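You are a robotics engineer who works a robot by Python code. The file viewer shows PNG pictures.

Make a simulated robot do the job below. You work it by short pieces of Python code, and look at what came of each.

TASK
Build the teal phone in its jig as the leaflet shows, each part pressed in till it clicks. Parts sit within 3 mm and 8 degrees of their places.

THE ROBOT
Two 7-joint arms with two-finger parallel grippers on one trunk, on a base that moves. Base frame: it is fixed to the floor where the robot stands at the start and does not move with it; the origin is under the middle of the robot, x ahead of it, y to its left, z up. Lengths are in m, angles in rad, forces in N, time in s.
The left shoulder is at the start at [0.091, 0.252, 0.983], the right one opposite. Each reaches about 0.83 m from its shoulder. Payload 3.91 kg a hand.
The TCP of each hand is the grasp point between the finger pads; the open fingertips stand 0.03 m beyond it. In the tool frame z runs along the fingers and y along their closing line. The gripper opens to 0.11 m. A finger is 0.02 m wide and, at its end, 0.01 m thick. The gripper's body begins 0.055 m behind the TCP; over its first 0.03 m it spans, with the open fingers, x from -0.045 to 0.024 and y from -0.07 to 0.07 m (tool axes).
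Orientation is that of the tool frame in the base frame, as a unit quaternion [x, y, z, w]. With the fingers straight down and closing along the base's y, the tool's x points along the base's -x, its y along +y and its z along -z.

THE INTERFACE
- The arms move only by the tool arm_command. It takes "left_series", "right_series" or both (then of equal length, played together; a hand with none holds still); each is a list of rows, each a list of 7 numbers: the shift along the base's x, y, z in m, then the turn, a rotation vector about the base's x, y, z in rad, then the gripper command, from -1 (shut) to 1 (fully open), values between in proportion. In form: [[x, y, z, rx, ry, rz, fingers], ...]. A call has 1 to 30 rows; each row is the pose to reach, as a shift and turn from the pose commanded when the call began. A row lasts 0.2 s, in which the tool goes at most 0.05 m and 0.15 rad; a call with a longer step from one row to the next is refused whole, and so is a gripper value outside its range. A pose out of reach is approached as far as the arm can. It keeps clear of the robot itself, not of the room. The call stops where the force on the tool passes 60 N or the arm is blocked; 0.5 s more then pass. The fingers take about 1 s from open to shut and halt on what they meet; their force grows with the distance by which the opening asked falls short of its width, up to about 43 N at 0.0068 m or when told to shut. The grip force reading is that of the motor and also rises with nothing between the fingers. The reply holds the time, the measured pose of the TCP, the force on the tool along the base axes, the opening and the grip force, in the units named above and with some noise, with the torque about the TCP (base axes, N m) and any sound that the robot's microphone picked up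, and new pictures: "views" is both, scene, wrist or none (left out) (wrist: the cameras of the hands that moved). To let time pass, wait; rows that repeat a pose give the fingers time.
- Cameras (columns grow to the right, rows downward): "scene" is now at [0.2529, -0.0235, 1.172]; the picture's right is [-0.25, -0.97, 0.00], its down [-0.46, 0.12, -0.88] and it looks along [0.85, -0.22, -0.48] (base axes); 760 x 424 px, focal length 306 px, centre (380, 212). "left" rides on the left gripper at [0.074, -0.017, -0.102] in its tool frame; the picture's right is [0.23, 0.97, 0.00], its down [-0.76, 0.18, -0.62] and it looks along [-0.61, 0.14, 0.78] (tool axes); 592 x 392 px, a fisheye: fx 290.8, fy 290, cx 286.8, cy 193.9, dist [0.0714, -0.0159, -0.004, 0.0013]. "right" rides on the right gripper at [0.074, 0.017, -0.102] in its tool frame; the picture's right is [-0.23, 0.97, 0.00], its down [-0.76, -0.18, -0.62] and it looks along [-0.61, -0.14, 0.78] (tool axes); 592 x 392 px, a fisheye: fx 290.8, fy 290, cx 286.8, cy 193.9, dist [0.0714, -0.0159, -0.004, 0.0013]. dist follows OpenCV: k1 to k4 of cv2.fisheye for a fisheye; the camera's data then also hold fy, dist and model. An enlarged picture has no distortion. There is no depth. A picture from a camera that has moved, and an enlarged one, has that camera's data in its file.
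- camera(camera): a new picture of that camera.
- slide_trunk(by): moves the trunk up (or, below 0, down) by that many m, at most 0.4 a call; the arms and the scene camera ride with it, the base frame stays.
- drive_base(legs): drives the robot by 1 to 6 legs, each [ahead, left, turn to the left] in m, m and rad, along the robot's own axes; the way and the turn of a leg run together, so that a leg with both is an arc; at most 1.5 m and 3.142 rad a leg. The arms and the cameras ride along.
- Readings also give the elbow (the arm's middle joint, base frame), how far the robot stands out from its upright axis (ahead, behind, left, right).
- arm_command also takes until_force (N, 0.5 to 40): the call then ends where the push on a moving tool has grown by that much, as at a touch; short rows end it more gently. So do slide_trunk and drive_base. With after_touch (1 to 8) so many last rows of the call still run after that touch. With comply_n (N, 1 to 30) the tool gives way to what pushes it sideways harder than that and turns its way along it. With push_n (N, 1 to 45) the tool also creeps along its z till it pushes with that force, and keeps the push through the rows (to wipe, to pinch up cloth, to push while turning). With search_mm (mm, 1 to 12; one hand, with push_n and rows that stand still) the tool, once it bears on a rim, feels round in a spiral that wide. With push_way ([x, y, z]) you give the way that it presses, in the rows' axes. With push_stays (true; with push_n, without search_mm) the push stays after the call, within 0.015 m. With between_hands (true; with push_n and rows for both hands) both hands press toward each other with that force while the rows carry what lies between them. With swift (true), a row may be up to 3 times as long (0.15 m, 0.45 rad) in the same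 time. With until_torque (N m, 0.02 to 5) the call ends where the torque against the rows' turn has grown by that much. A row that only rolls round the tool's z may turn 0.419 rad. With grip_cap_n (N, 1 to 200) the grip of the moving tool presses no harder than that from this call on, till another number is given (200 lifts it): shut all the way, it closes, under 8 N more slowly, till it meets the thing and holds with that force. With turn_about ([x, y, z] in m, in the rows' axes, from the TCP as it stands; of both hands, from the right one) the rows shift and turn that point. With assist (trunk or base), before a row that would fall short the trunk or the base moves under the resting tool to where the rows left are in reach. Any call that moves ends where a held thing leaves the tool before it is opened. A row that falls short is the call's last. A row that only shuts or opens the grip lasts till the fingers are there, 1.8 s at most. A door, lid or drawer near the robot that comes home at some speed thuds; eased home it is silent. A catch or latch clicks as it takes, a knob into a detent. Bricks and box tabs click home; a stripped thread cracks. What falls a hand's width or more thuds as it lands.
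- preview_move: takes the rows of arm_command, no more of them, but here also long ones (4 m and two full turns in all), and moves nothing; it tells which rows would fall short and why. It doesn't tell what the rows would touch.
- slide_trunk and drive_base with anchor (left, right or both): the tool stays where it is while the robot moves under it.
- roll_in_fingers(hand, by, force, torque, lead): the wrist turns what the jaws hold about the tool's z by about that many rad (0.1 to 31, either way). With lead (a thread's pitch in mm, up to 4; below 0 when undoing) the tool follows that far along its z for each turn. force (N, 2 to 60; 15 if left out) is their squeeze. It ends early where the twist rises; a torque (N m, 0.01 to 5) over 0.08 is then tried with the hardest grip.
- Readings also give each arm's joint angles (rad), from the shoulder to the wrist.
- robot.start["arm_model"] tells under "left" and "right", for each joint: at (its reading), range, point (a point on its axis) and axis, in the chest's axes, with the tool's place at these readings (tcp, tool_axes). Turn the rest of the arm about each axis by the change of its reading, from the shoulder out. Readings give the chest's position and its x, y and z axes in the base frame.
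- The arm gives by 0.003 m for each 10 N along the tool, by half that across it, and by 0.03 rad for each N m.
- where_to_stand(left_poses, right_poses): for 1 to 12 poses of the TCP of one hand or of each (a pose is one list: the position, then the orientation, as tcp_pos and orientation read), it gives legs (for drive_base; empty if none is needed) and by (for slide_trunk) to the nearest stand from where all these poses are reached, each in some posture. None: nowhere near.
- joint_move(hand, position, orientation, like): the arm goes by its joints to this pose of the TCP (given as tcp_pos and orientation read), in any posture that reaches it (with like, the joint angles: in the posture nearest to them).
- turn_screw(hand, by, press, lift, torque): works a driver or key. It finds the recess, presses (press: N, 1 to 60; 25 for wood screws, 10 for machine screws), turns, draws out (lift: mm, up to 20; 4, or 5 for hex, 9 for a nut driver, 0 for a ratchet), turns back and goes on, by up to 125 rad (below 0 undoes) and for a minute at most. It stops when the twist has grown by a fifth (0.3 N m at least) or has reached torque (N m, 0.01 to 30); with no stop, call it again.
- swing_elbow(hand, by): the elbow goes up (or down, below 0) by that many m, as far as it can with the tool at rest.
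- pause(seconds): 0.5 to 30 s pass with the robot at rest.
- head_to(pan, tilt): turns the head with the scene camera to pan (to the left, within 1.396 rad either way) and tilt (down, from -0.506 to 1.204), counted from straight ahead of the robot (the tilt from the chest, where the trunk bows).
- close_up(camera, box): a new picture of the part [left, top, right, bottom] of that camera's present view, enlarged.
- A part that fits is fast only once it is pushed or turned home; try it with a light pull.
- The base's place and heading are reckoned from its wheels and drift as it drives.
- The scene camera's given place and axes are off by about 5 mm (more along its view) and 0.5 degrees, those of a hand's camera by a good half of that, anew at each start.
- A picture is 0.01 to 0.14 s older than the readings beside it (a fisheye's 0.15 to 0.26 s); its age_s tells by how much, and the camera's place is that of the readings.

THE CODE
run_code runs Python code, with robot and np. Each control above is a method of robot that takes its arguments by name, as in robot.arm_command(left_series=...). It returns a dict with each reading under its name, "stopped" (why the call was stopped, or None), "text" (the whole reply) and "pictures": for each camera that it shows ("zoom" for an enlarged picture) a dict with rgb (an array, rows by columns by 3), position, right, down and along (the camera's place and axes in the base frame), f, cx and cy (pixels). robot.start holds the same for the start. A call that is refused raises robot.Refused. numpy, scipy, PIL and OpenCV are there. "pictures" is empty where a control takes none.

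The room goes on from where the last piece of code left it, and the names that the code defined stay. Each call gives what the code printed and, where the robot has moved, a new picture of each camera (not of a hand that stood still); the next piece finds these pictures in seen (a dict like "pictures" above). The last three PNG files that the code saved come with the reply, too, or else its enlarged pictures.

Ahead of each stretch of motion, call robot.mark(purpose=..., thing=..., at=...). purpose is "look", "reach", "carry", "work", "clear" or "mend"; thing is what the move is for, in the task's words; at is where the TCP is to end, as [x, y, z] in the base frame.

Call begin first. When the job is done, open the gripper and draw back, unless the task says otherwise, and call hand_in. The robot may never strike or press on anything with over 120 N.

Request:
begin()

```text
The code runs in /workdir/runs/start0.
clock: 0.0
left_tcp_pos: [0.4311, -0.0082, 1.0989]
left_orientation: [0.0, 1.0, 0.0, 0.0]
left_contact_force: [-0.1, 0.8, 0.5]
left_torque: [-0.01, 0.02, 0.0]
left_grip_width: 0.1096
left_grasp_force: 0.0
left_joint angles: [2.688, 0.112, -1.215, 1.412, -1.121, 2.011, -1.651]
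left_elbow: [0.3818, 0.2595, 1.1468]
right_tcp_pos: [0.2693, -0.4195, 1.0875]
right_orientation: [0.0, 1.0, -0.001, -0.001]
right_contact_force: [0.1, -0.6, 0.1]
right_torque: [0.02, -0.01, 0.02]
right_grip_width: 0.1102
right_grasp_force: 0.1
right_joint angles: [1.255, 2.258, 0.002, 2.053, 2.428, -1.847, 0.382]
right_elbow: [-0.0067, -0.509, 1.1731]
trunk travel left (down, up): [-0.242, 0.273]
robot x, y, heading: [0.0019, 0.0024, -0.003]
stands out: [0.483, 0.322, 0.333, 0.588]
chest position: [0.0757, 0.0006, 0.9952]
chest axes: [[0.8023, 0.0, -0.5969], [0.0, 1.0, 0.0], [0.5969, 0.0, 0.8023]]
head pan, tilt: [-0.253, 0.496]
at 0 s; pictures: scene, right, left
```

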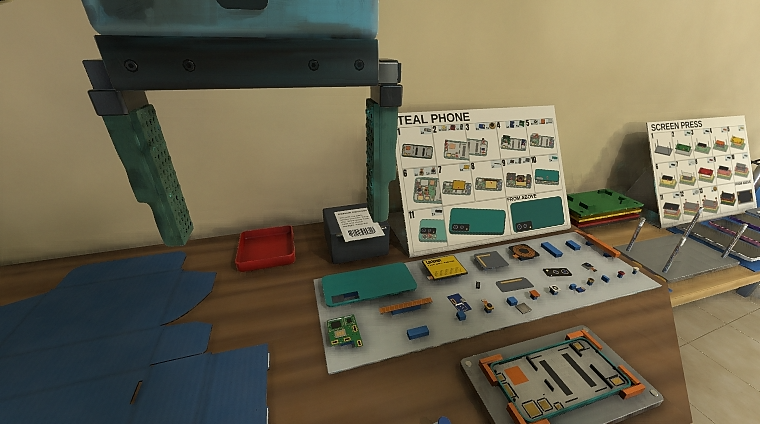

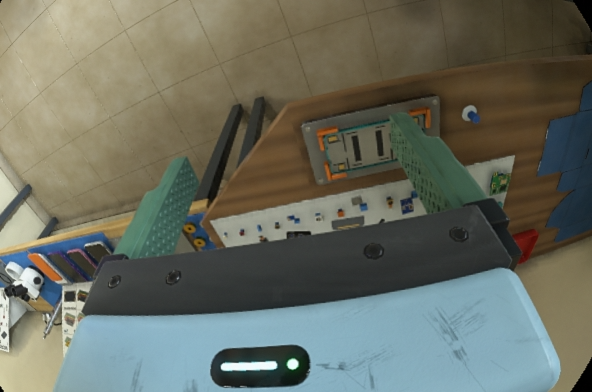

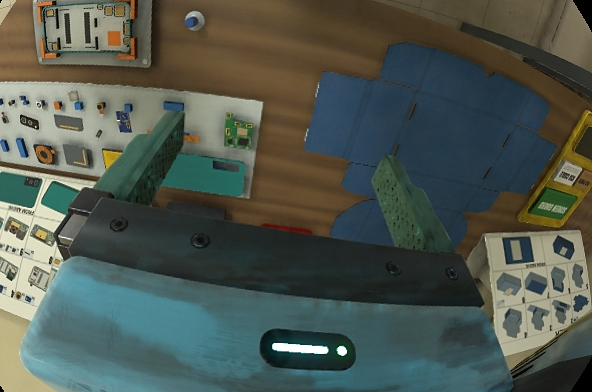

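```python
from PIL import Image
import cv2
def sv(p,name):
    Image.fromarray(p['rgb'] if isinstance(p,dict) else p).save(name)
def zoom(cam,box,name=None):
    r=robot.close_up(camera=cam,box=box)
    p=r['pictures']['zoom']
    if name: sv(p,name)
    return p
p=zoom('scene',[390,100,580,260],'a.png')
print({k:(v if k!='rgb' else v.shape) for k,v in p.items()})
p=zoom('scene',[395,115,480,175],'b.png')
p=zoom('scene',[475,110,560,170],'c.png')
print(robot.start.keys())
print(robot.start['text'])
```

```text
{'position': array([ 0.2529, -0.0235,  1.172 ]), 'right': array([-0.2498, -0.9683,  0.    ]), 'down': array([-0.4611,  0.119 , -0.8793]), 'along': array([ 0.8515, -0.2197, -0.4762]), 'f': 809.9, 'cx': 101.8, 'cy': 296.8, 'age_s': 0.116, 'rgb': (424, 760, 3)}
dict_keys(['stopped', 'text', 'clock', 'left_tcp_pos', 'left_orientation', 'left_contact_force', 'left_torque', 'left_grip_width', 'left_grasp_force', 'left_joint angles', 'left_elbow', 'right_tcp_pos', 'right_orientation', 'right_contact_force', 'right_torque', 'right_grip_width', 'right_grasp_force', 'right_joint angles', 'right_elbow', 'trunk travel left (down, up)', 'robot x, y, heading', 'stands out', 'chest position', 'chest axes', 'head pan, tilt', 'pictures', 'arm_model'])
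clock: 0.0
left_tcp_pos: [0.4311, -0.0082, 1.0989]
left_orientation: [0.0, 1.0, 0.0, 0.0]
left_contact_force: [-0.1, 0.8, 0.5]
left_torque: [-0.01, 0.02, 0.0]
left_grip_width: 0.1096
left_grasp_force: 0.0
left_joint angles: [2.688, 0.112, -1.215, 1.412, -1.121, 2.011, -1.651]
left_elbow: [0.3818, 0.2595, 1.1468]
right_tcp_pos: [0.2693, -0.4195, 1.0875]
right_orientation: [0.0, 1.0, -0.001, -0.001]
right_contact_force: [0.1, -0.6, 0.1]
right_torque: [0.02, -0.01, 0.02]
right_grip_width: 0.1102
right_grasp_force: 0.1
right_joint angles: [1.255, 2.258, 0.002, 2.053, 2.428, -1.847, 0.382]
right_elbow: [-0.0067, -0.509, 1.1731]
trunk travel left (down, up): [-0.242, 0.273]
robot x, y, heading: [0.0019, 0.0024, -0.003]
stands out: [0.483, 0.322, 0.333, 0.588]
chest position: [0.0757, 0.0006, 0.9952]
chest axes: [[0.8023, 0.0, -0.5969], [0.0, 1.0, 0.0], [0.5969, 0.0, 0.8023]]
head pan, tilt: [-0.253, 0.496]
at 0 s; pictures: a.png, b.png, c.png
```

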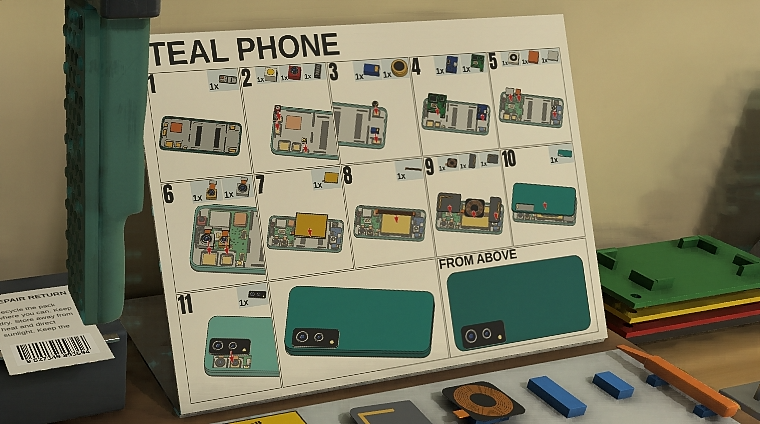

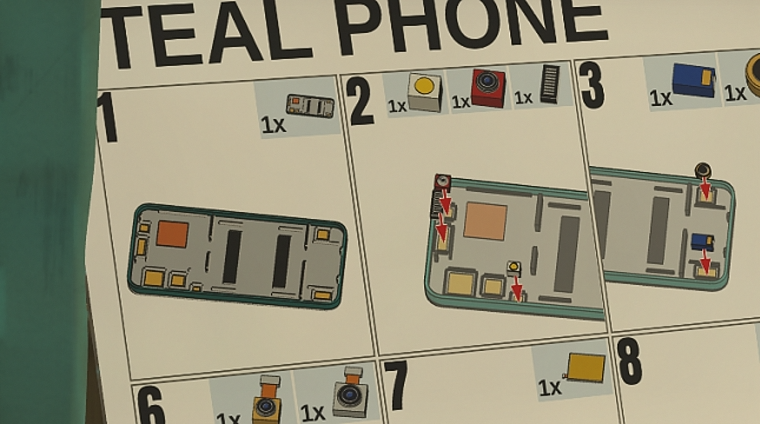

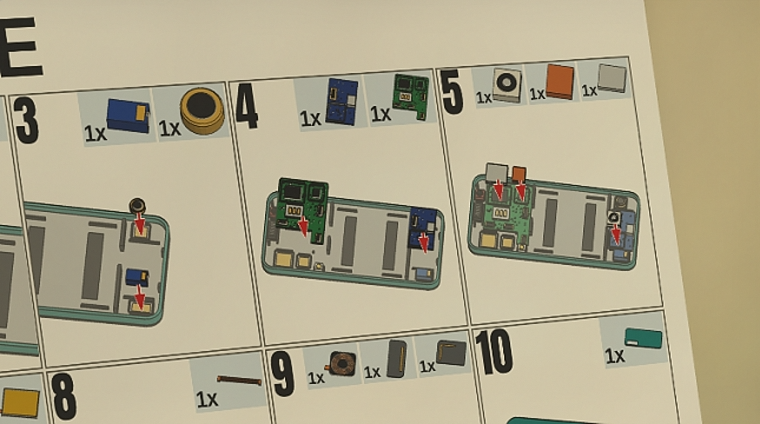

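```python
def zc(cam,cx,cy,w,name=None):
    W,H=(760,424) if cam=='scene' else (592,392)
    h=w*H/W
    return zoom(cam,[cx-w/2,cy-h/2,cx+w/2,cy+h/2],name)
p=zc('scene',416,147,60,'a.png'); print(p['f'])
p=zc('scene',452,143,75,'b.png')
p=zc('scene',484,140,70,'c.png')
```

```text
3871.4
at 0 s; pictures: a.png, b.png, c.png
```

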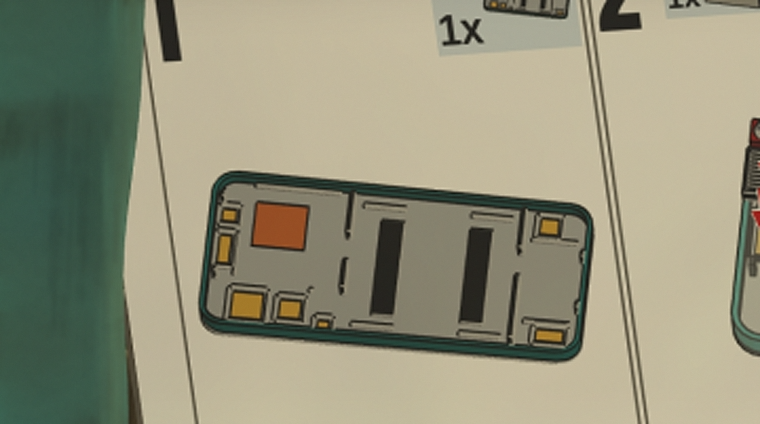

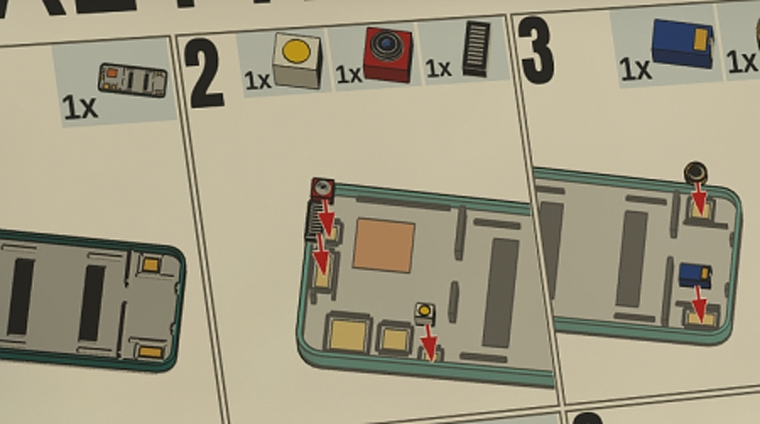

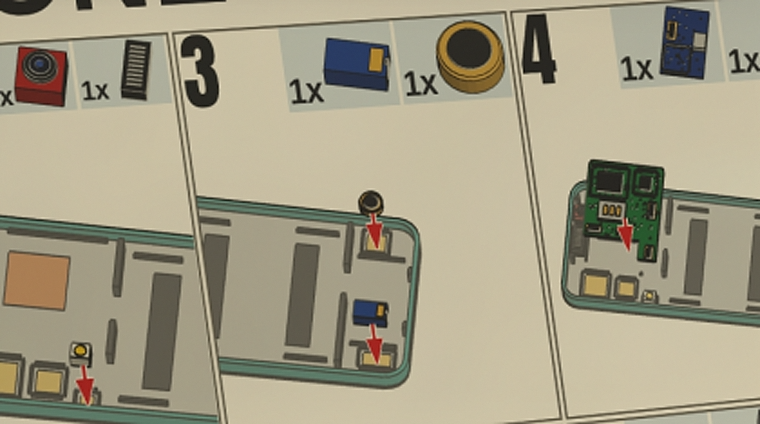

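```python
p=zc('scene',425,187,75,'a.png')
p=zc('scene',473,183,75,'b.png')
p=zc('scene',530,177,75,'c.png')
```

```text
at 0 s; pictures: a.png, b.png, c.png
```

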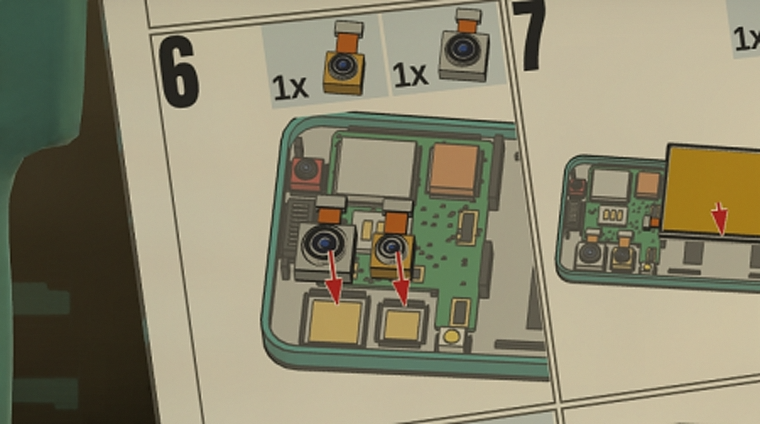

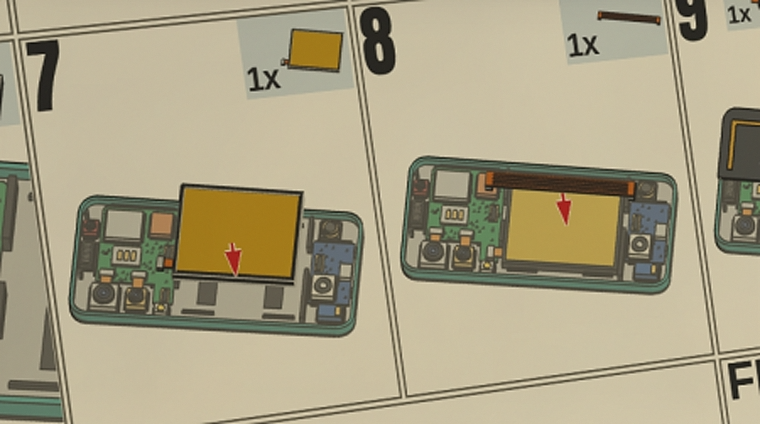

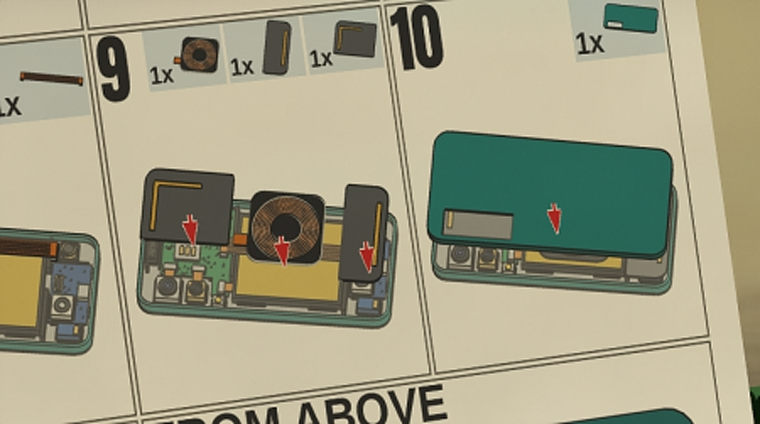

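```python
p=zc('scene',400,310,190,'a.png')
p=zc('scene',550,275,190,'b.png')
p=zc('scene',562,375,190,'c.png')
```

```text
Traceback (most recent call last):
  File "code4", line 4, in <module>
    p=zc('scene',562,375,190,'c.png')
  File "code2", line 5, in zc
    return zoom(cam,[cx-w/2,cy-h/2,cx+w/2,cy+h/2],name)
  File "code1", line 7, in zoom
    r=robot.close_up(camera=cam,box=box)
Refused: 428.0 is not a number from 0 to 424
at 0 s; pictures: a.png, b.png
```

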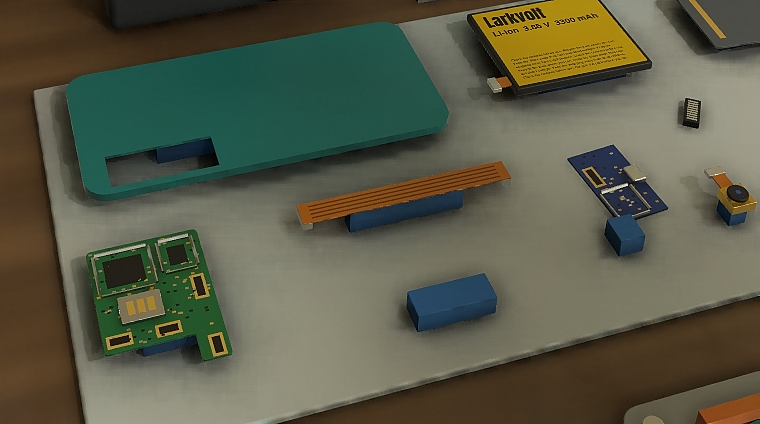

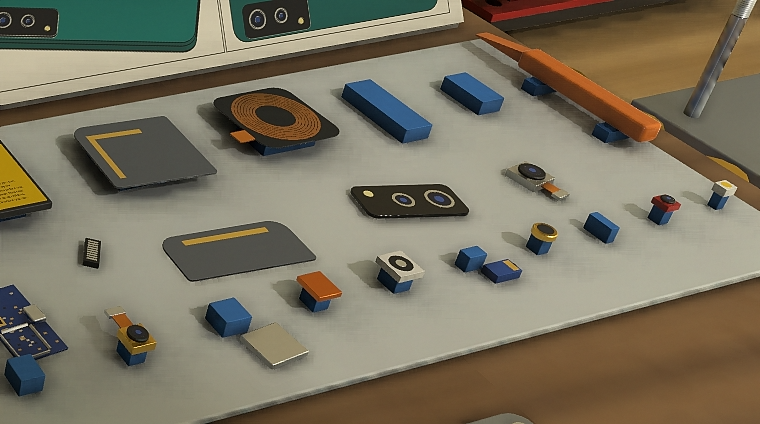

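```python
def zc(cam,cx,cy,w,name=None):
    W,H=(760,424) if cam=='scene' else (592,392)
    h=w*H/W
    cx=min(max(cx,w/2),W-w/2); cy=min(max(cy,h/2),H-h/2)
    return zoom(cam,[cx-w/2,cy-h/2,cx+w/2,cy+h/2],name)
p=zc('scene',562,375,220,'a.png')
p=zc('right',375,145,160,'b.png')
p=zc('left',190,30,80,'c.png')
```

```text
at 0 s; pictures: a.png, b.png, c.png
```

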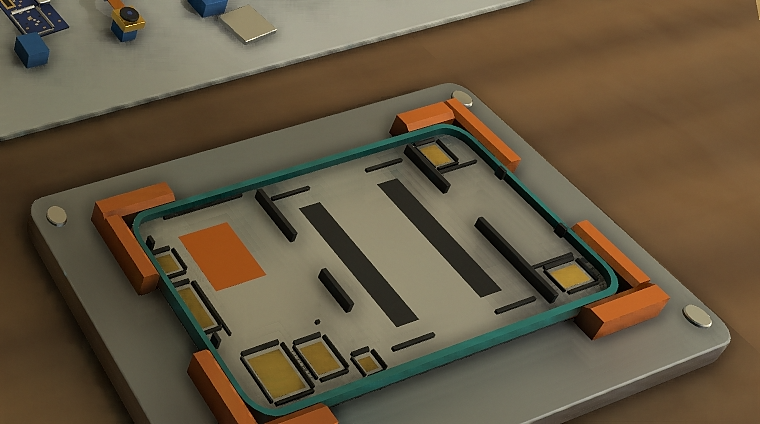

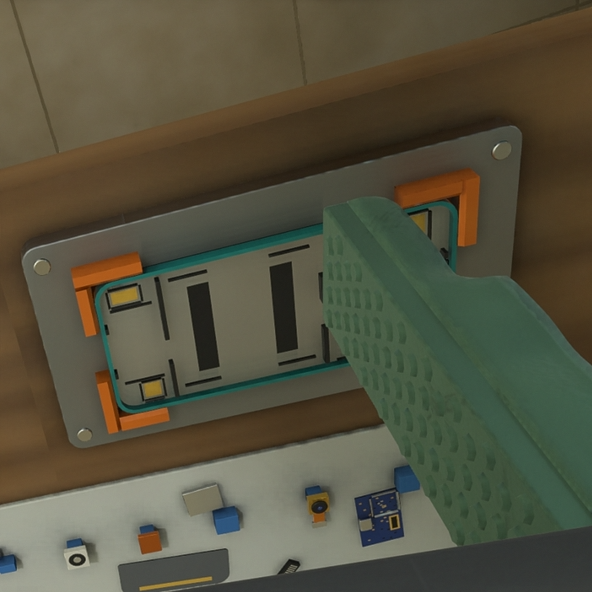

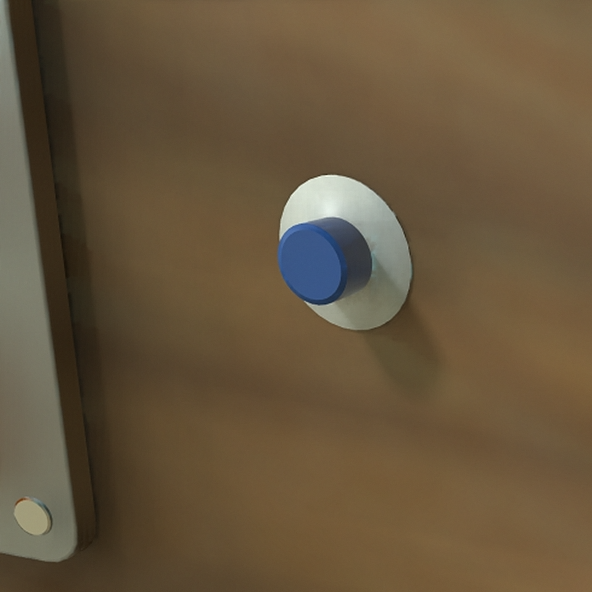

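```python
pL1=zoom('left',[20,0,160,80],'a.png')
pL2=zoom('left',[0,70,150,190],'b.png')
pL3=zoom('left',[130,80,280,200],'c.png')
for p in (pL1,pL2,pL3): print({k:(v if k!='rgb' else v.shape) for k,v in p.items()})
```

```text
{'position': array([ 0.3589, -0.0256,  1.2001]), 'right': array([-2.282e-01,  9.736e-01, -4.000e-04]), 'down': array([0.7607, 0.1785, 0.6241]), 'along': array([ 0.6078,  0.1422, -0.7813]), 'f': 586.8, 'cx': 873.9, 'cy': 741.2, 'age_s': 0.209, 'rgb': (592, 592, 3)}
{'position': array([ 0.3589, -0.0256,  1.2001]), 'right': array([-2.282e-01,  9.736e-01, -4.000e-04]), 'down': array([0.7607, 0.1785, 0.6241]), 'along': array([ 0.6078,  0.1422, -0.7813]), 'f': 596.3, 'cx': 890.0, 'cy': 492.8, 'age_s': 0.209, 'rgb': (592, 592, 3)}
{'position': array([ 0.3589, -0.0256,  1.2001]), 'right': array([-2.282e-01,  9.736e-01, -4.000e-04]), 'down': array([0.7607, 0.1785, 0.6241]), 'along': array([ 0.6078,  0.1422, -0.7813]), 'f': 1002.3, 'cx': 615.1, 'cy': 508.5, 'age_s': 0.209, 'rgb': (592, 592, 3)}
at 0 s; pictures: a.png, b.png, c.png
```

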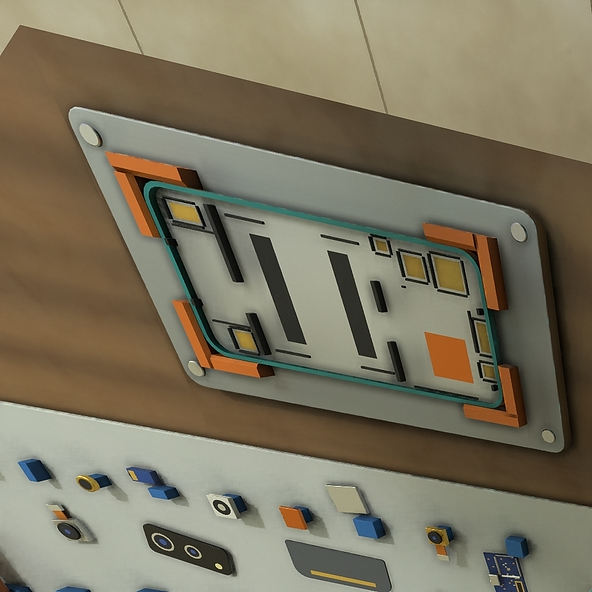

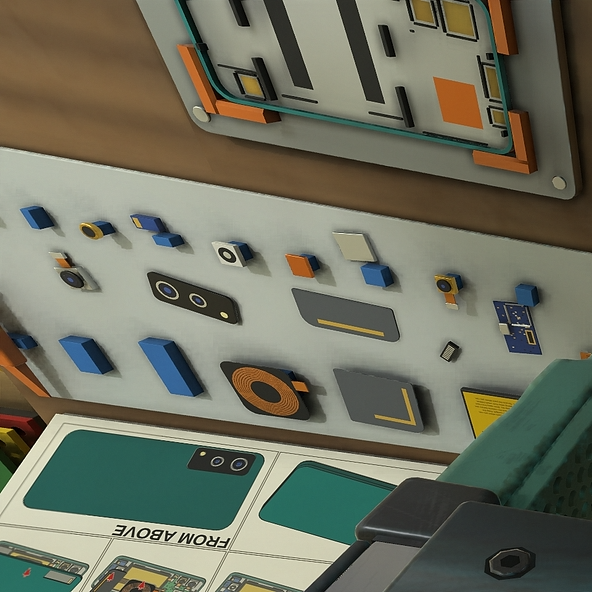

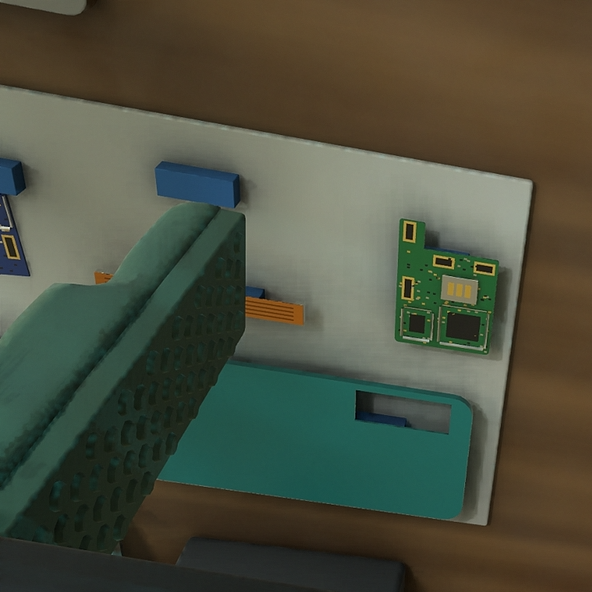

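```python
p=zc('scene',455,225,110,'a.png')
p=zc('scene',513,138,50,'b.png')
p=zc('scene',541,135,55,'c.png')
```

```text
at 0 s; pictures: a.png, b.png, c.png
```

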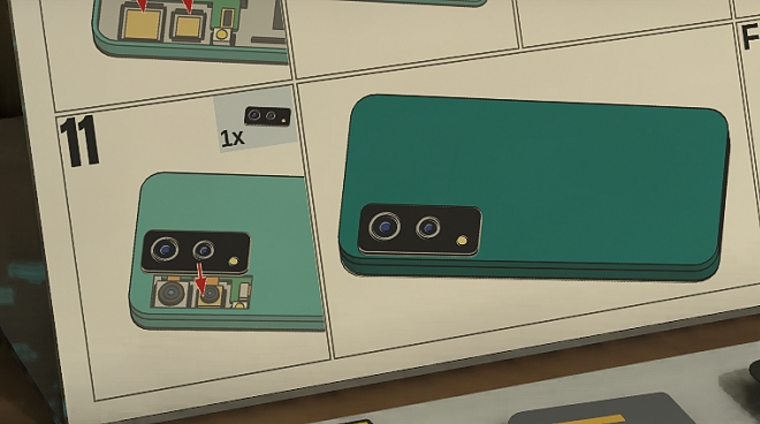

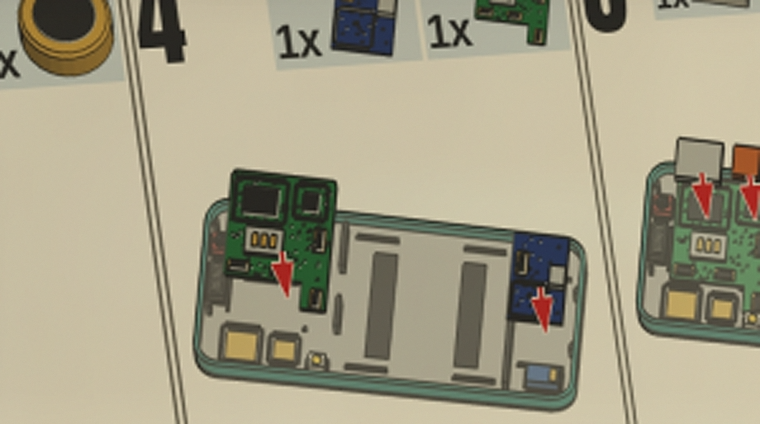

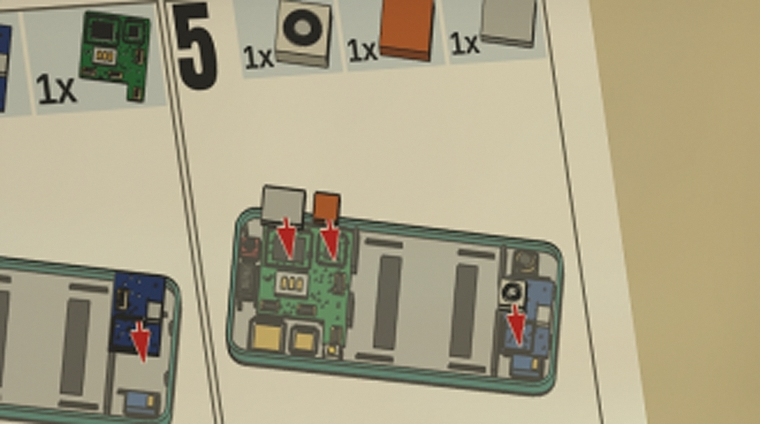

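```python
def ray(p,u,v):
    if 'dist' in p and p.get('dist') is not None:
        K=np.array([[p['f'],0,p['cx']],[0,p.get('fy',p['f']),p['cy']],[0,0,1.]])
        xy=cv2.fisheye.undistortPoints(np.array([[[u,v]]],float),K,np.array(p['dist'],float))[0,0]
    else: xy=((u-p['cx'])/p['f'],(v-p['cy'])/p['f'])
    d=np.array(p['along'])+xy[0]*np.array(p['right'])+xy[1]*np.array(p['down'])
    return np.array(p['position']),d/np.linalg.norm(d)
def hit(p,u,v,z):
    o,d=ray(p,u,v); return o+d*(z-o[2])/d[2]
def tri(obs):
    A=np.zeros((3,3));b=np.zeros(3);R=[]
    for p,u,v in obs:
        o,d=ray(p,u,v);M=np.eye(3)-np.outer(d,d);A+=M;b+=M@o;R.append((o,M))
    X=np.linalg.solve(A,b)
    return X,[round(float(np.linalg.norm(M@(X-o)))*1000,2) for o,M in R]
def proj(p,X):
    X=np.asarray(X,float);D=X-np.array(p['position'])
    x=D@np.array(p['right']);y=D@np.array(p['down']);z=D@np.array(p['along'])
    if 'dist' in p and p.get('dist') is not None:
        r=np.hypot(x,y);th=np.arctan2(r,z);k=p['dist']
        td=th*(1+k[0]*th**2+k[1]*th**4+k[2]*th**6+k[3]*th**8);s=td/np.maximum(r,1e-12)
        return np.stack([p['cx']+p['f']*x*s,p['cy']+p.get('fy',p['f'])*y*s],-1)
    return np.stack([p['cx']+p['f']*x/z,p['cy']+p['f']*y/z],-1)
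np.set_printoptions(precision=4,suppress=True,linewidth=150)
pS=zc('scene',562,375,220); pR=zc('right',375,145,160)
print(tri([(pS,57,215),(pL1,548,436)]))
print(tri([(pS,462,97),(pL1,195,368),(pR,84,435)]))
print(tri([(pS,698,315),(pL1,90,133),(pR,42,267)]))
print(tri([(pL1,518,232),(pR,502,150)]))
print('strip',tri([(pS,501,289),(pL1,248,233),(pR,187,287)]))
print({k:(v if k!='rgb' else v.shape) for k,v in robot.start['pictures']['right'].items()})
print(robot.start['arm_model'])
```

```text
(array([ 0.4858, -0.2098,  0.7862]), [0.24, 0.24])
(array([ 0.4943, -0.4127,  0.787 ]), [2.35, 1.82, 1.12])
(array([ 0.3935, -0.4167,  0.7863]), [3.14, 1.93, 1.64])
(array([ 0.3858, -0.2138,  0.7876]), [0.04, 0.04])
strip (array([ 0.4173, -0.3522,  0.7905]), [2.51, 1.41, 1.29])
{'position': array([ 0.1964, -0.4028,  1.1899]), 'right': array([ 0.2275,  0.9738, -0.0007]), 'down': array([ 0.761 , -0.1774,  0.6241]), 'along': array([ 0.6076, -0.1426, -0.7814]), 'f': 290.8, 'cx': 286.8, 'cy': 193.9, 'fy': 290.0, 'dist': array([ 0.0714, -0.0159, -0.004 ,  0.0013]), 'model': 'fisheye', 'age_s': 0.233, 'rgb': (392, 592, 3)}
{'left': {'at': [2.68781, 0.11205, -1.2151, 1.41215, -1.12033, 2.00992, -1.65178], 'range': [[-1.15192, 2.96706], [-0.40143, 2.56563], [-2.56563, 2.56563], [0.03491, 2.51327], [-2.86234, 2.86234], [-2.00713, 2.00713], [-3.00197, 3.00197]], 'point': [[0.02, 0.182, 0.0], [0.02, 0.252, 0.0], [0.0635, 0.2632, 0.0892], [0.1569, 0.2613, 0.3047], [0.152, 0.1803, 0.3678], [0.1112, -0.0081, 0.4482], [0.1441, -0.0081, 0.4041]], 'axis': [[0.0, -1.0, 0.0], [-0.8988, 0.0, 0.4383], [-0.4356, -0.1118, -0.8932], [0.8596, -0.3461, -0.3759], [0.1949, 0.9021, -0.385], [0.7995, 0.0812, 0.5952], [-0.5971, 0.0, 0.8021]], 'slides': [False, False, False, False, False, False, False], 'tcp': [0.2247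, -0.0081, 0.2958], 'tool_axes': [[-0.8021, -0.0003, -0.5971], [-0.0002, 1.0, -0.0002], [0.5971, 0.0, -0.8021]]}, 'right': {'at': [1.25489, 2.25846, 0.0014, 2.05286, 2.42758, -1.84603, 0.38223], 'range': [[-1.15192, 2.96706], [-0.40143, 2.56563], [-2.56563, 2.56563], [0.03491, 2.51327], [-2.86234, 2.86234], [-2.00713, 2.00713], [-3.00197, 3.00197]], 'point': [[0.02, -0.182, 0.0], [0.02, -0.252, 0.0], [-0.0402, -0.3292, 0.0197], [-0.1715, -0.5091, 0.0942], [-0.1288, -0.4944, 0.1865], [-0.013, -0.4194, 0.3434], [0.0198, -0.4194, 0.2992]], 'axis': [[0.0, -1.0, 0.0], [-0.3107, 0.0, -0.9505], [-0.6033, -0.7727, 0.1972], [-0.735, 0.6347, 0.2387], [0.554, 0.359, 0.7511], [0.2993, -0.9278, 0.2227], [0.597, 0.0, -0.8022]], 'slides': [False, False, False, False, False, False, False], 'tcp': [0.1004, -0.4194, 0.1909], 'tool_axes': [[-0.8022, -0.0001, -0.597], [-0.0001, 1.0, 0.0], [0.597, 0.0, -0.8022]]}}
at 0 s; pictures: 022_zoom.png, 023_zoom.png
```

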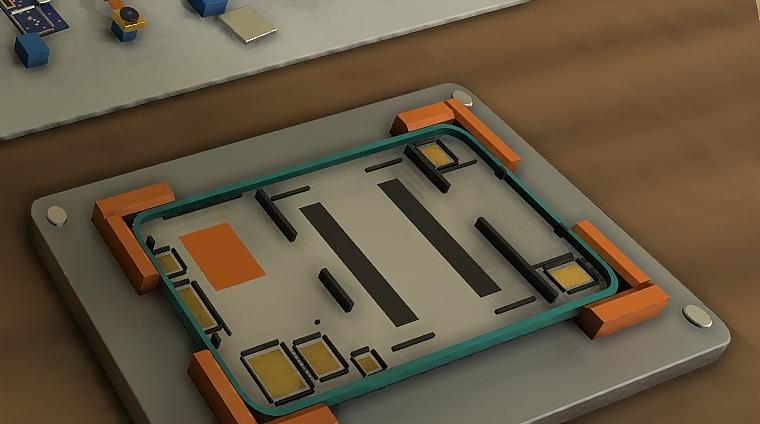

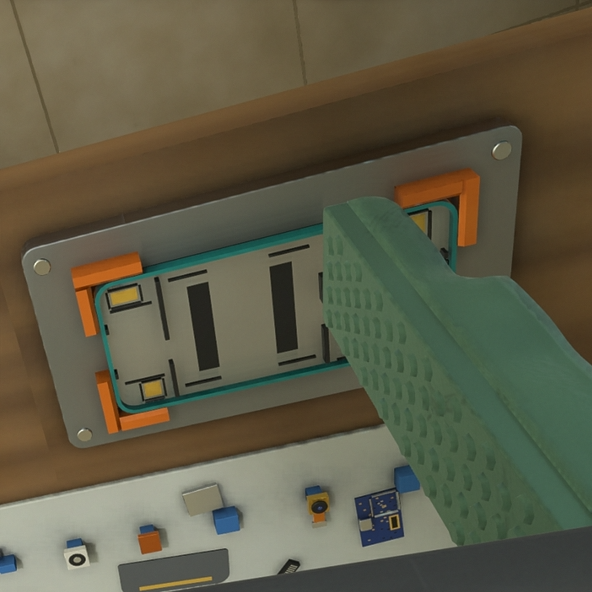

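```python
def ortho(ps,z,xr,yr,res=0.0005,grid=0.01,lab=True):
    # picture: up = +x, left = +y
    if isinstance(ps,dict): ps=[ps]
    xs=np.arange(xr[1],xr[0],-res); ys=np.arange(yr[1],yr[0],-res)
    Y,X=np.meshgrid(ys,xs); P=np.stack([X,Y,np.full_like(X,z)],-1)
    out=np.zeros(X.shape+(3,),np.uint8); best=np.full(X.shape,-1.)
    for p in ps:
        uv=proj(p,P).astype(np.float32); H,W=p['rgb'].shape[:2]
        m=np.minimum(np.minimum(uv[...,0],W-1-uv[...,0]),np.minimum(uv[...,1],H-1-uv[...,1]))
        im=cv2.remap(p['rgb'],uv[...,0],uv[...,1],cv2.INTER_CUBIC)
        k=(m>0)&(m>best); out[k]=im[k]; best[k]=m[k]
    if grid:
        o2=out.copy()
        for x in np.arange(np.ceil(xr[0]/grid)*grid,xr[1],grid):
            r=int(round((xr[1]-x)/res)); cv2.line(o2,(0,r),(out.shape[1],r),(255,255,255),1)
        for y in np.arange(np.ceil(yr[0]/grid)*grid,yr[1],grid):
            c=int(round((yr[1]-y)/res)); cv2.line(o2,(c,0),(c,out.shape[0]),(255,255,255),1)
        out=cv2.addWeighted(out,0.8,o2,0.2,0)
        for x in np.arange(np.ceil(xr[0]/grid)*grid,xr[1],grid):
            r=int(round((xr[1]-x)/res)); cv2.putText(out,'%d'%round(x*1000),(0,r+4),0,0.38,(255,0,255),1,cv2.LINE_AA)
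        for y in np.arange(np.ceil(yr[0]/grid)*grid,yr[1],grid):
            c=int(round((yr[1]-y)/res)); cv2.putText(out,'%d'%round(y*1000),(c-16,10),0,0.38,(255,0,255),1,cv2.LINE_AA)
    return out
tiles=[]
for cx in range(360,720,100):
    for cy in (250,305,360,390):
        tiles.append(zc('scene',cx,cy,126))
sv(ortho(tiles,0.787,(0.33,0.80),(-0.78,-0.02),res=0.0006,grid=0.05),'a.png')
```

```text
at 0 s; pictures: a.png
```

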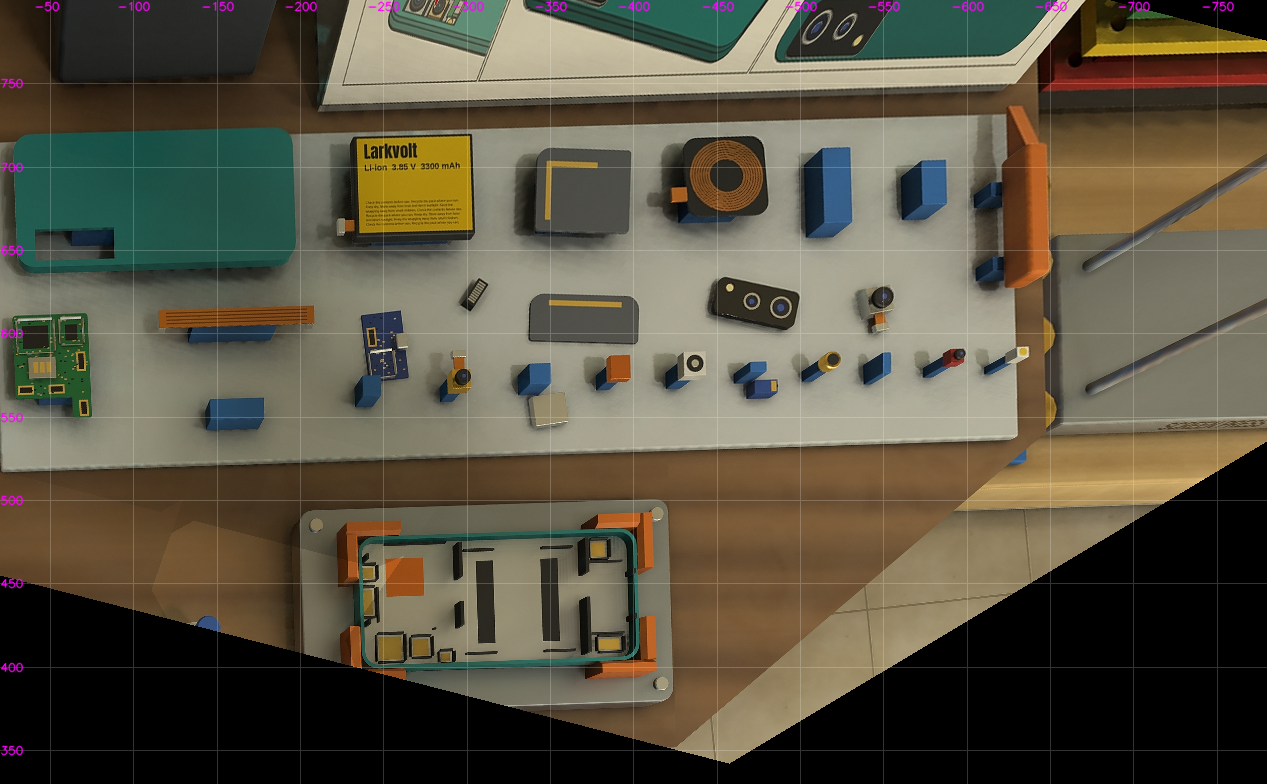

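```python
f1=zc('scene',165,195,220,'a.png')
f2=zoom('right',[120,140,220,240],'b.png')
f3=zoom('right',[375,100,475,200],'c.png')
```

```text
at 0 s; pictures: a.png, b.png, c.png
```

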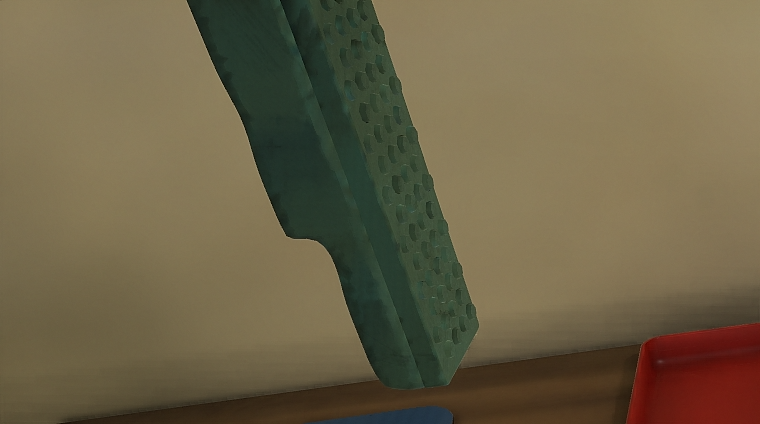

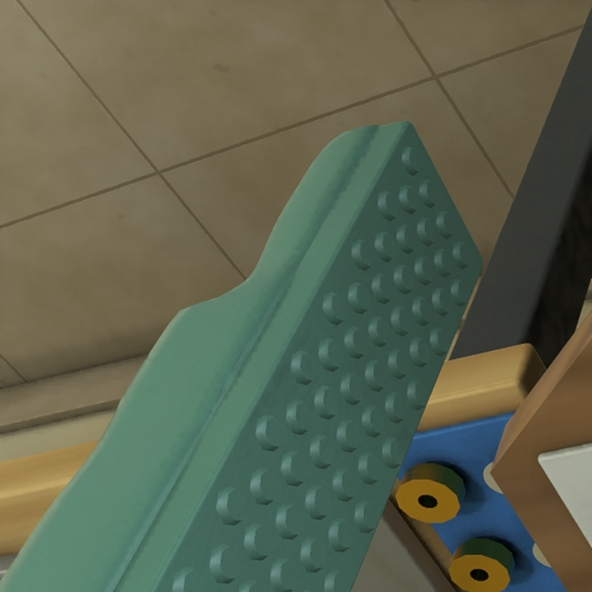

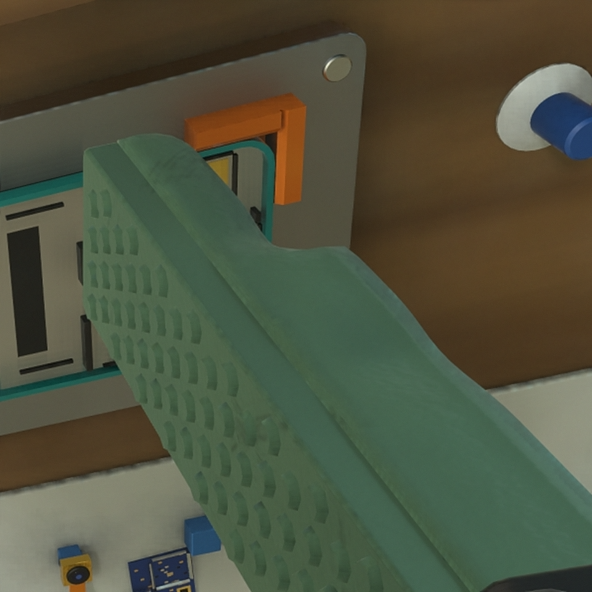

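```python
from scipy.spatial.transform import Rotation as Rot
st=robot.camera(camera='right')
print([k for k in st.keys()])
T0=np.array(robot.start['right_tcp_pos']);R0=Rot.from_quat(robot.start['right_orientation']).as_matrix()
for p,u,v,y in [(f2,410,121,-.055),(f2,484,262,-.055),(f3,84,150,.055),(f3,84,312,.055)]:
    o,d=ray(p,u,v); o=R0.T@(o-T0); d=R0.T@d
    print(o, o+d*(y-o[1])/d[1], o+d*(0.03-o[2])/d[2])
def look(cam,X,w,name=None):
    p=robot.camera(camera=cam)['pictures'][cam]
    u,v=proj(p,X)
    if cam=='scene': return zc(cam,u,v,w,name)
    u=min(max(u,w/2),592-w/2);v=min(max(v,w/2),392-w/2)
    return zoom(cam,[u-w/2,v-w/2,u+w/2,v+w/2],name)
_=zc('scene',612,275,63,'a.png')
_=zc('scene',555,288,63,'b.png')
_=zc('scene',475,300,63,'c.png')
```

```text
['stopped', 'text', 'taken', 'pictures']
[ 0.0731  0.0165 -0.1023] [ 0.0075 -0.055   0.0309] [ 0.0079 -0.0545  0.03  ]
[ 0.0731  0.0165 -0.1023] [-0.0113 -0.055   0.0308] [-0.0108 -0.0546  0.03  ]
[ 0.0731  0.0165 -0.1023] [0.0064 0.055  0.0321] [0.0074 0.0544 0.03  ]
[ 0.0731  0.0165 -0.1023] [-0.0135  0.055   0.0321] [-0.0121  0.0544  0.03  ]
at 0 s; pictures: a.png, b.png, c.png
```

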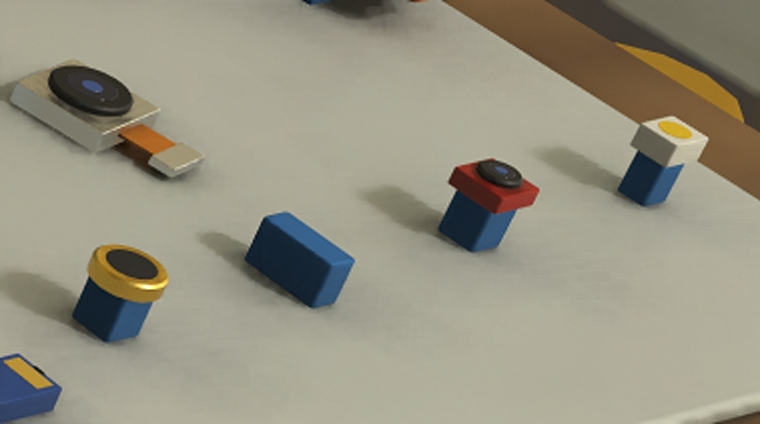

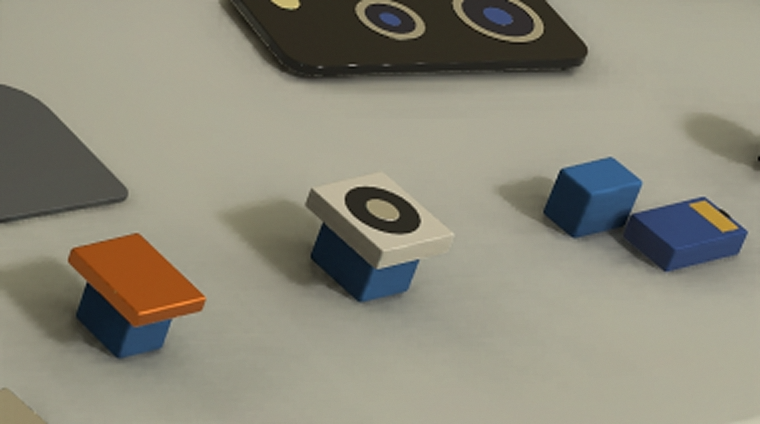

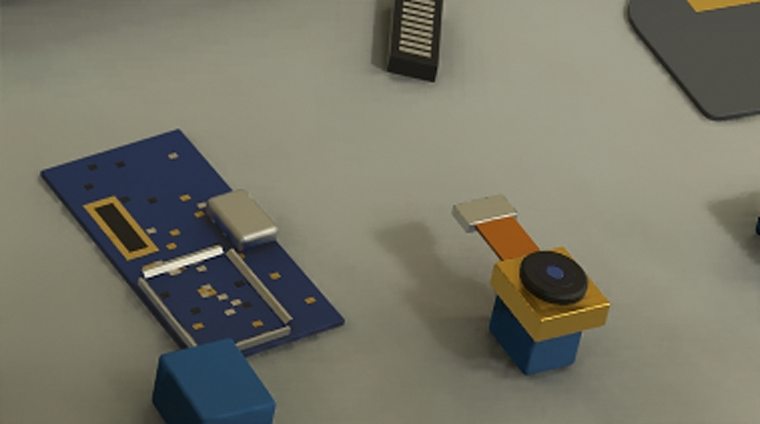

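```python
import pickle,time
RD=np.diag([-1.,1,-1])
def Rz(a): return Rot.from_euler('z',a,degrees=True).as_matrix()
def Ry(a): return Rot.from_euler('y',a,degrees=True).as_matrix()
def Rx(a): return Rot.from_euler('x',a,degrees=True).as_matrix()
def ori(yaw=0,tilt=0,roll=0): return Rz(yaw)@Ry(tilt)@Rx(roll)@RD
def gcmd(w): return float(np.clip(w/0.11*2-1,-1,1))
CMD={'right':dict(p=np.array(robot.start['right_tcp_pos']),R=RD.copy(),g=1.0),
     'left':dict(p=np.array(robot.start['left_tcp_pos']),R=RD.copy(),g=1.0)}
LOG=[]
def campose(cam='right'): return robot.camera(camera=cam)['pictures'][cam]
def brief(r,h='right'):
    print('t',r['clock'],'stop:',r['stopped'],'| tcp',r[h+'_tcp_pos'],r[h+'_orientation'],'F',r[h+'_contact_force'],'T',r[h+'_torque'],'w',r[h+'_grip_width'],'gf',r[h+'_grasp_force'])
    known=('clock','left_','right_','trunk travel','robot x','stands out','chest','head pan')
    for l in r['text'].split('\n'):
        if l.strip() and not l.startswith(known): print('   >',l)
def path_rows(h,wps,vmax=0.04,wmax=0.13):
    # wps: list of (p,R,g); eased along the polyline
    c=CMD[h]; P=[c['p']]+[np.array(w[0],float) for w in wps]; Rs=[c['R']]+[w[1] for w in wps]; G=[c['g']]+[w[2] for w in wps]
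    L=[max(np.linalg.norm(P[i+1]-P[i])/vmax,np.linalg.norm(Rot.from_matrix(Rs[i+1]@Rs[i].T).as_rotvec())/wmax,1e-6) for i in range(len(wps))]
    rows=[]
    for i,l in enumerate(L):
        n=int(np.ceil(l-1e-9)) or 1
        for k in range(1,n+1):
            s=k/n
            p=P[i]+(P[i+1]-P[i])*s
            R=Rot.from_rotvec(Rot.from_matrix(Rs[i+1]@Rs[i].T).as_rotvec()*s).as_matrix()@Rs[i]
            rows.append(list(p-c['p'])+list(Rot.from_matrix(R@c['R'].T).as_rotvec())+[G[i]+(G[i+1]-G[i])*s])
    return [[float(x) for x in r] for r in rows]
def go(wps,h='right',vmax=0.04,wmax=0.13,quiet=False,**kw):
    rows=path_rows(h,wps,vmax,wmax)
    r=robot.arm_command(**{h+'_series':rows},**kw)
    CMD[h]=dict(p=np.array(wps[-1][0],float),R=wps[-1][1].copy(),g=wps[-1][2])
    LOG.append((r,campose(h),dict(CMD[h]),h))
    if not quiet: brief(r,h)
    return r
V={}
V['s0']=[look('right',[0.44,-0.35,0.787],98),look('right',[0.44,-0.25,0.787],98),look('right',[0.58,-0.55,0.787],98),look('right',[0.58,-0.38,0.787],98)]
for i in range(3):
    c=campose(); print(c['position'],c['along'],c['right'])
for X,yaw in [([0.585,-0.625,0.815],0),([0.69,-0.45,0.815],0),([0.69,-0.45,0.815],90),([0.68,-0.11,0.815],90),([0.68,-0.11,0.815],-90),([0.44,-0.25,0.82],90),([0.44,-0.25,0.82],-90),([0.44,-0.25,0.82],180),([0.62,-0.55,0.81],-90),([0.62,-0.55,0.81],90)]:
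    row=list(np.array(X)-CMD['right']['p'])+[0,0,np.radians(yaw),1]
    print(X,yaw,robot.preview_move(right_series=[[float(a) for a in row]])['text'])
robot.mark(purpose='reach',thing='earpiece speaker',at=[0.63,-0.31,0.81])
r=go([([0.42,-0.345,0.945],RD,1.0)])
V['s1']=[look('right',[x,y,0.787],98) for x in (0.42,0.46) for y in (-0.255,-0.315,-0.375)]
sv(ortho(V['s1'],0.787,(0.385,0.495),(-0.42,-0.21),res=0.00016),'a.png')
```

```text
[ 0.1964 -0.4028  1.1899] [ 0.6076 -0.1426 -0.7814] [ 0.2275  0.9738 -0.0007]
[ 0.1964 -0.4028  1.1899] [ 0.6076 -0.1426 -0.7814] [ 0.2275  0.9738 -0.0007]
[ 0.1964 -0.4028  1.1899] [ 0.6076 -0.1426 -0.7814] [ 0.2275  0.9738 -0.0007]
[0.585, -0.625, 0.815] 0 every row is in reach
[0.69, -0.45, 0.815] 0 every row is in reach
[0.69, -0.45, 0.815] 90 every row is in reach
[0.68, -0.11, 0.815] 90 right hand would fall short: row 1 (row 1: joint 2 at its end (1 is at the shoulder); short by 0.134 m and 0.367 rad; another posture of the arm reaches the last pose; with assist the robot looks for a place from which the rows are in reach)
[0.68, -0.11, 0.815] -90 right hand would fall short: row 1 (row 1: joint 2 at its end (1 is at the shoulder); short by 0.134 m and 0.349 rad; another posture of the arm reaches the last pose; with assist the robot looks for a place from which the rows are in reach)
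[0.44, -0.25, 0.82] 90 every row is in reach
[0.44, -0.25, 0.82] -90 every row is in reach
[0.44, -0.25, 0.82] 180 every row is in reach
[0.62, -0.55, 0.81] -90 every row is in reach
[0.62, -0.55, 0.81] 90 every row is in reach
t 1.7 stop: None | tcp [0.4219, -0.3458, 0.9463] [0.0, 1.0, 0.0, -0.002] F [-0.5, -0.1, 0.3] T [0.01, -0.04, 0.02] w 0.1102 gf 0.1
   > right joints allow a turn about the tool's z of: [2.618, -3.84]
at 2 s; pictures: scene, right, a.png
```

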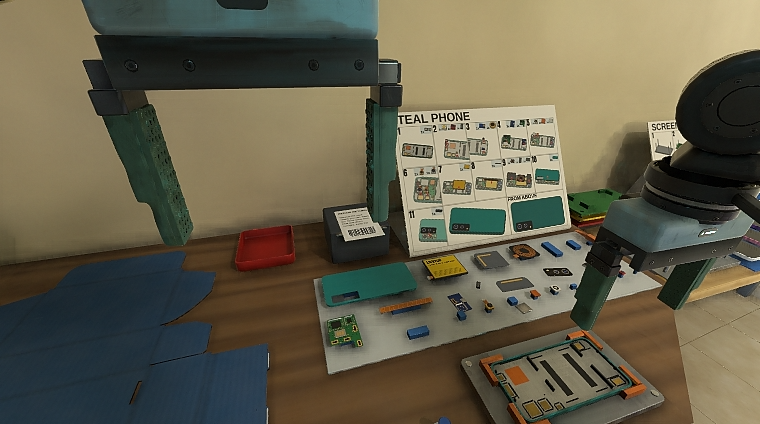

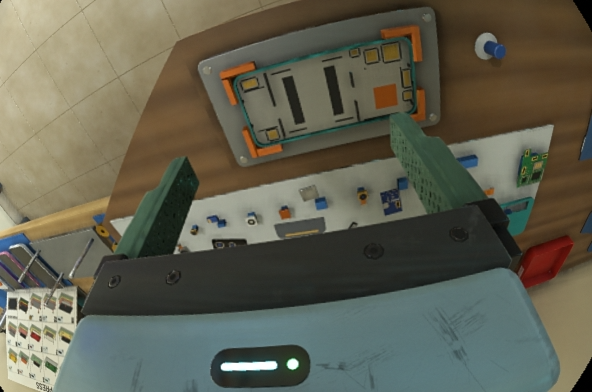

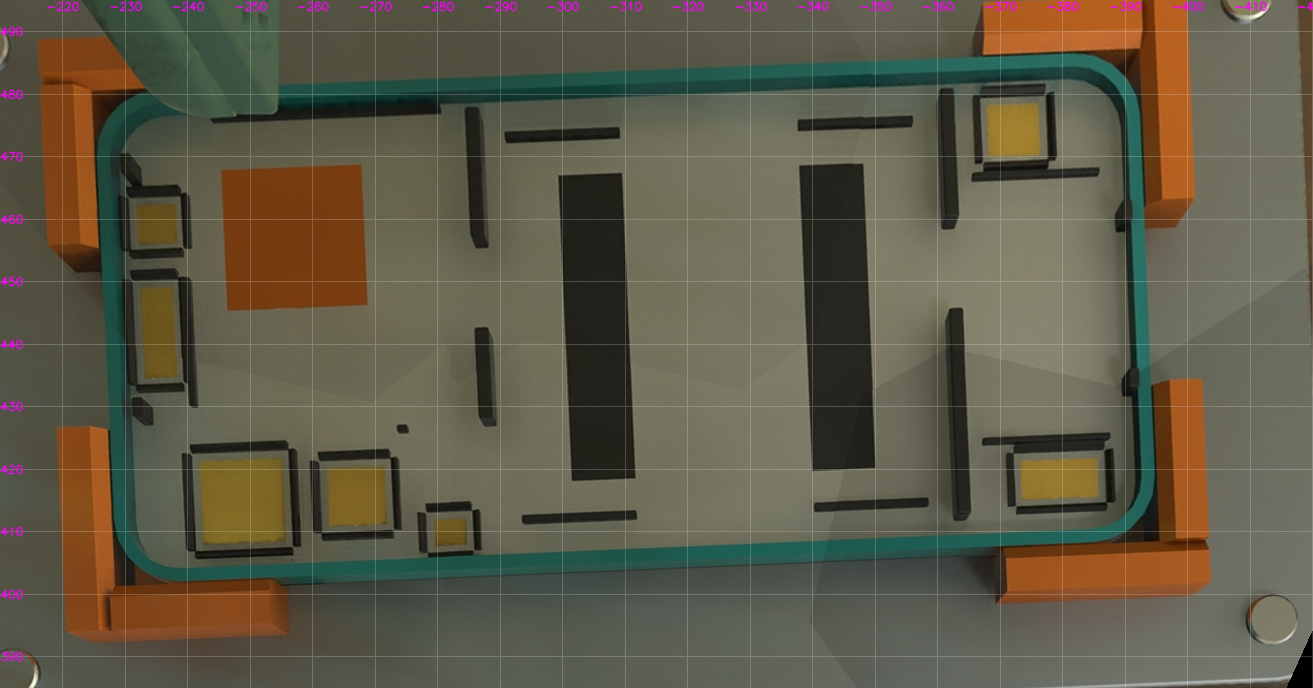

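```python
t=time.time()
def sweep(cam='right',us=range(110,520,80),vs=(49,125,195)):
    return [zoom(cam,[u-49,v-49,u+49,v+49]) for u in us for v in vs]
V['s1']+=sweep()
print(time.time()-t)
r=go([([0.485,-0.325,0.875],ori(-8),1.0)])
V['s2']=sweep()
sv(ortho(V['s2'],0.787,(0.385,0.495),(-0.42,-0.21),res=0.00016),'a.png')
sv(ortho(V['s2'],0.78,(0.5,0.74),(-0.56,-0.12),res=0.00033,grid=0.02),'b.png')
```

```text
23.189218282699585
t 2.8 stop: None | tcp [0.4856, -0.3263, 0.8759] [0.07, 0.998, -0.003, 0.0] F [-0.9, -0.1, 0.5] T [-0.06, 0.0, 0.02] w 0.1102 gf 0.1
   > right joints allow a turn about the tool's z of: [2.269, -3.84]
at 3 s; pictures: scene, right, a.png, b.png
```

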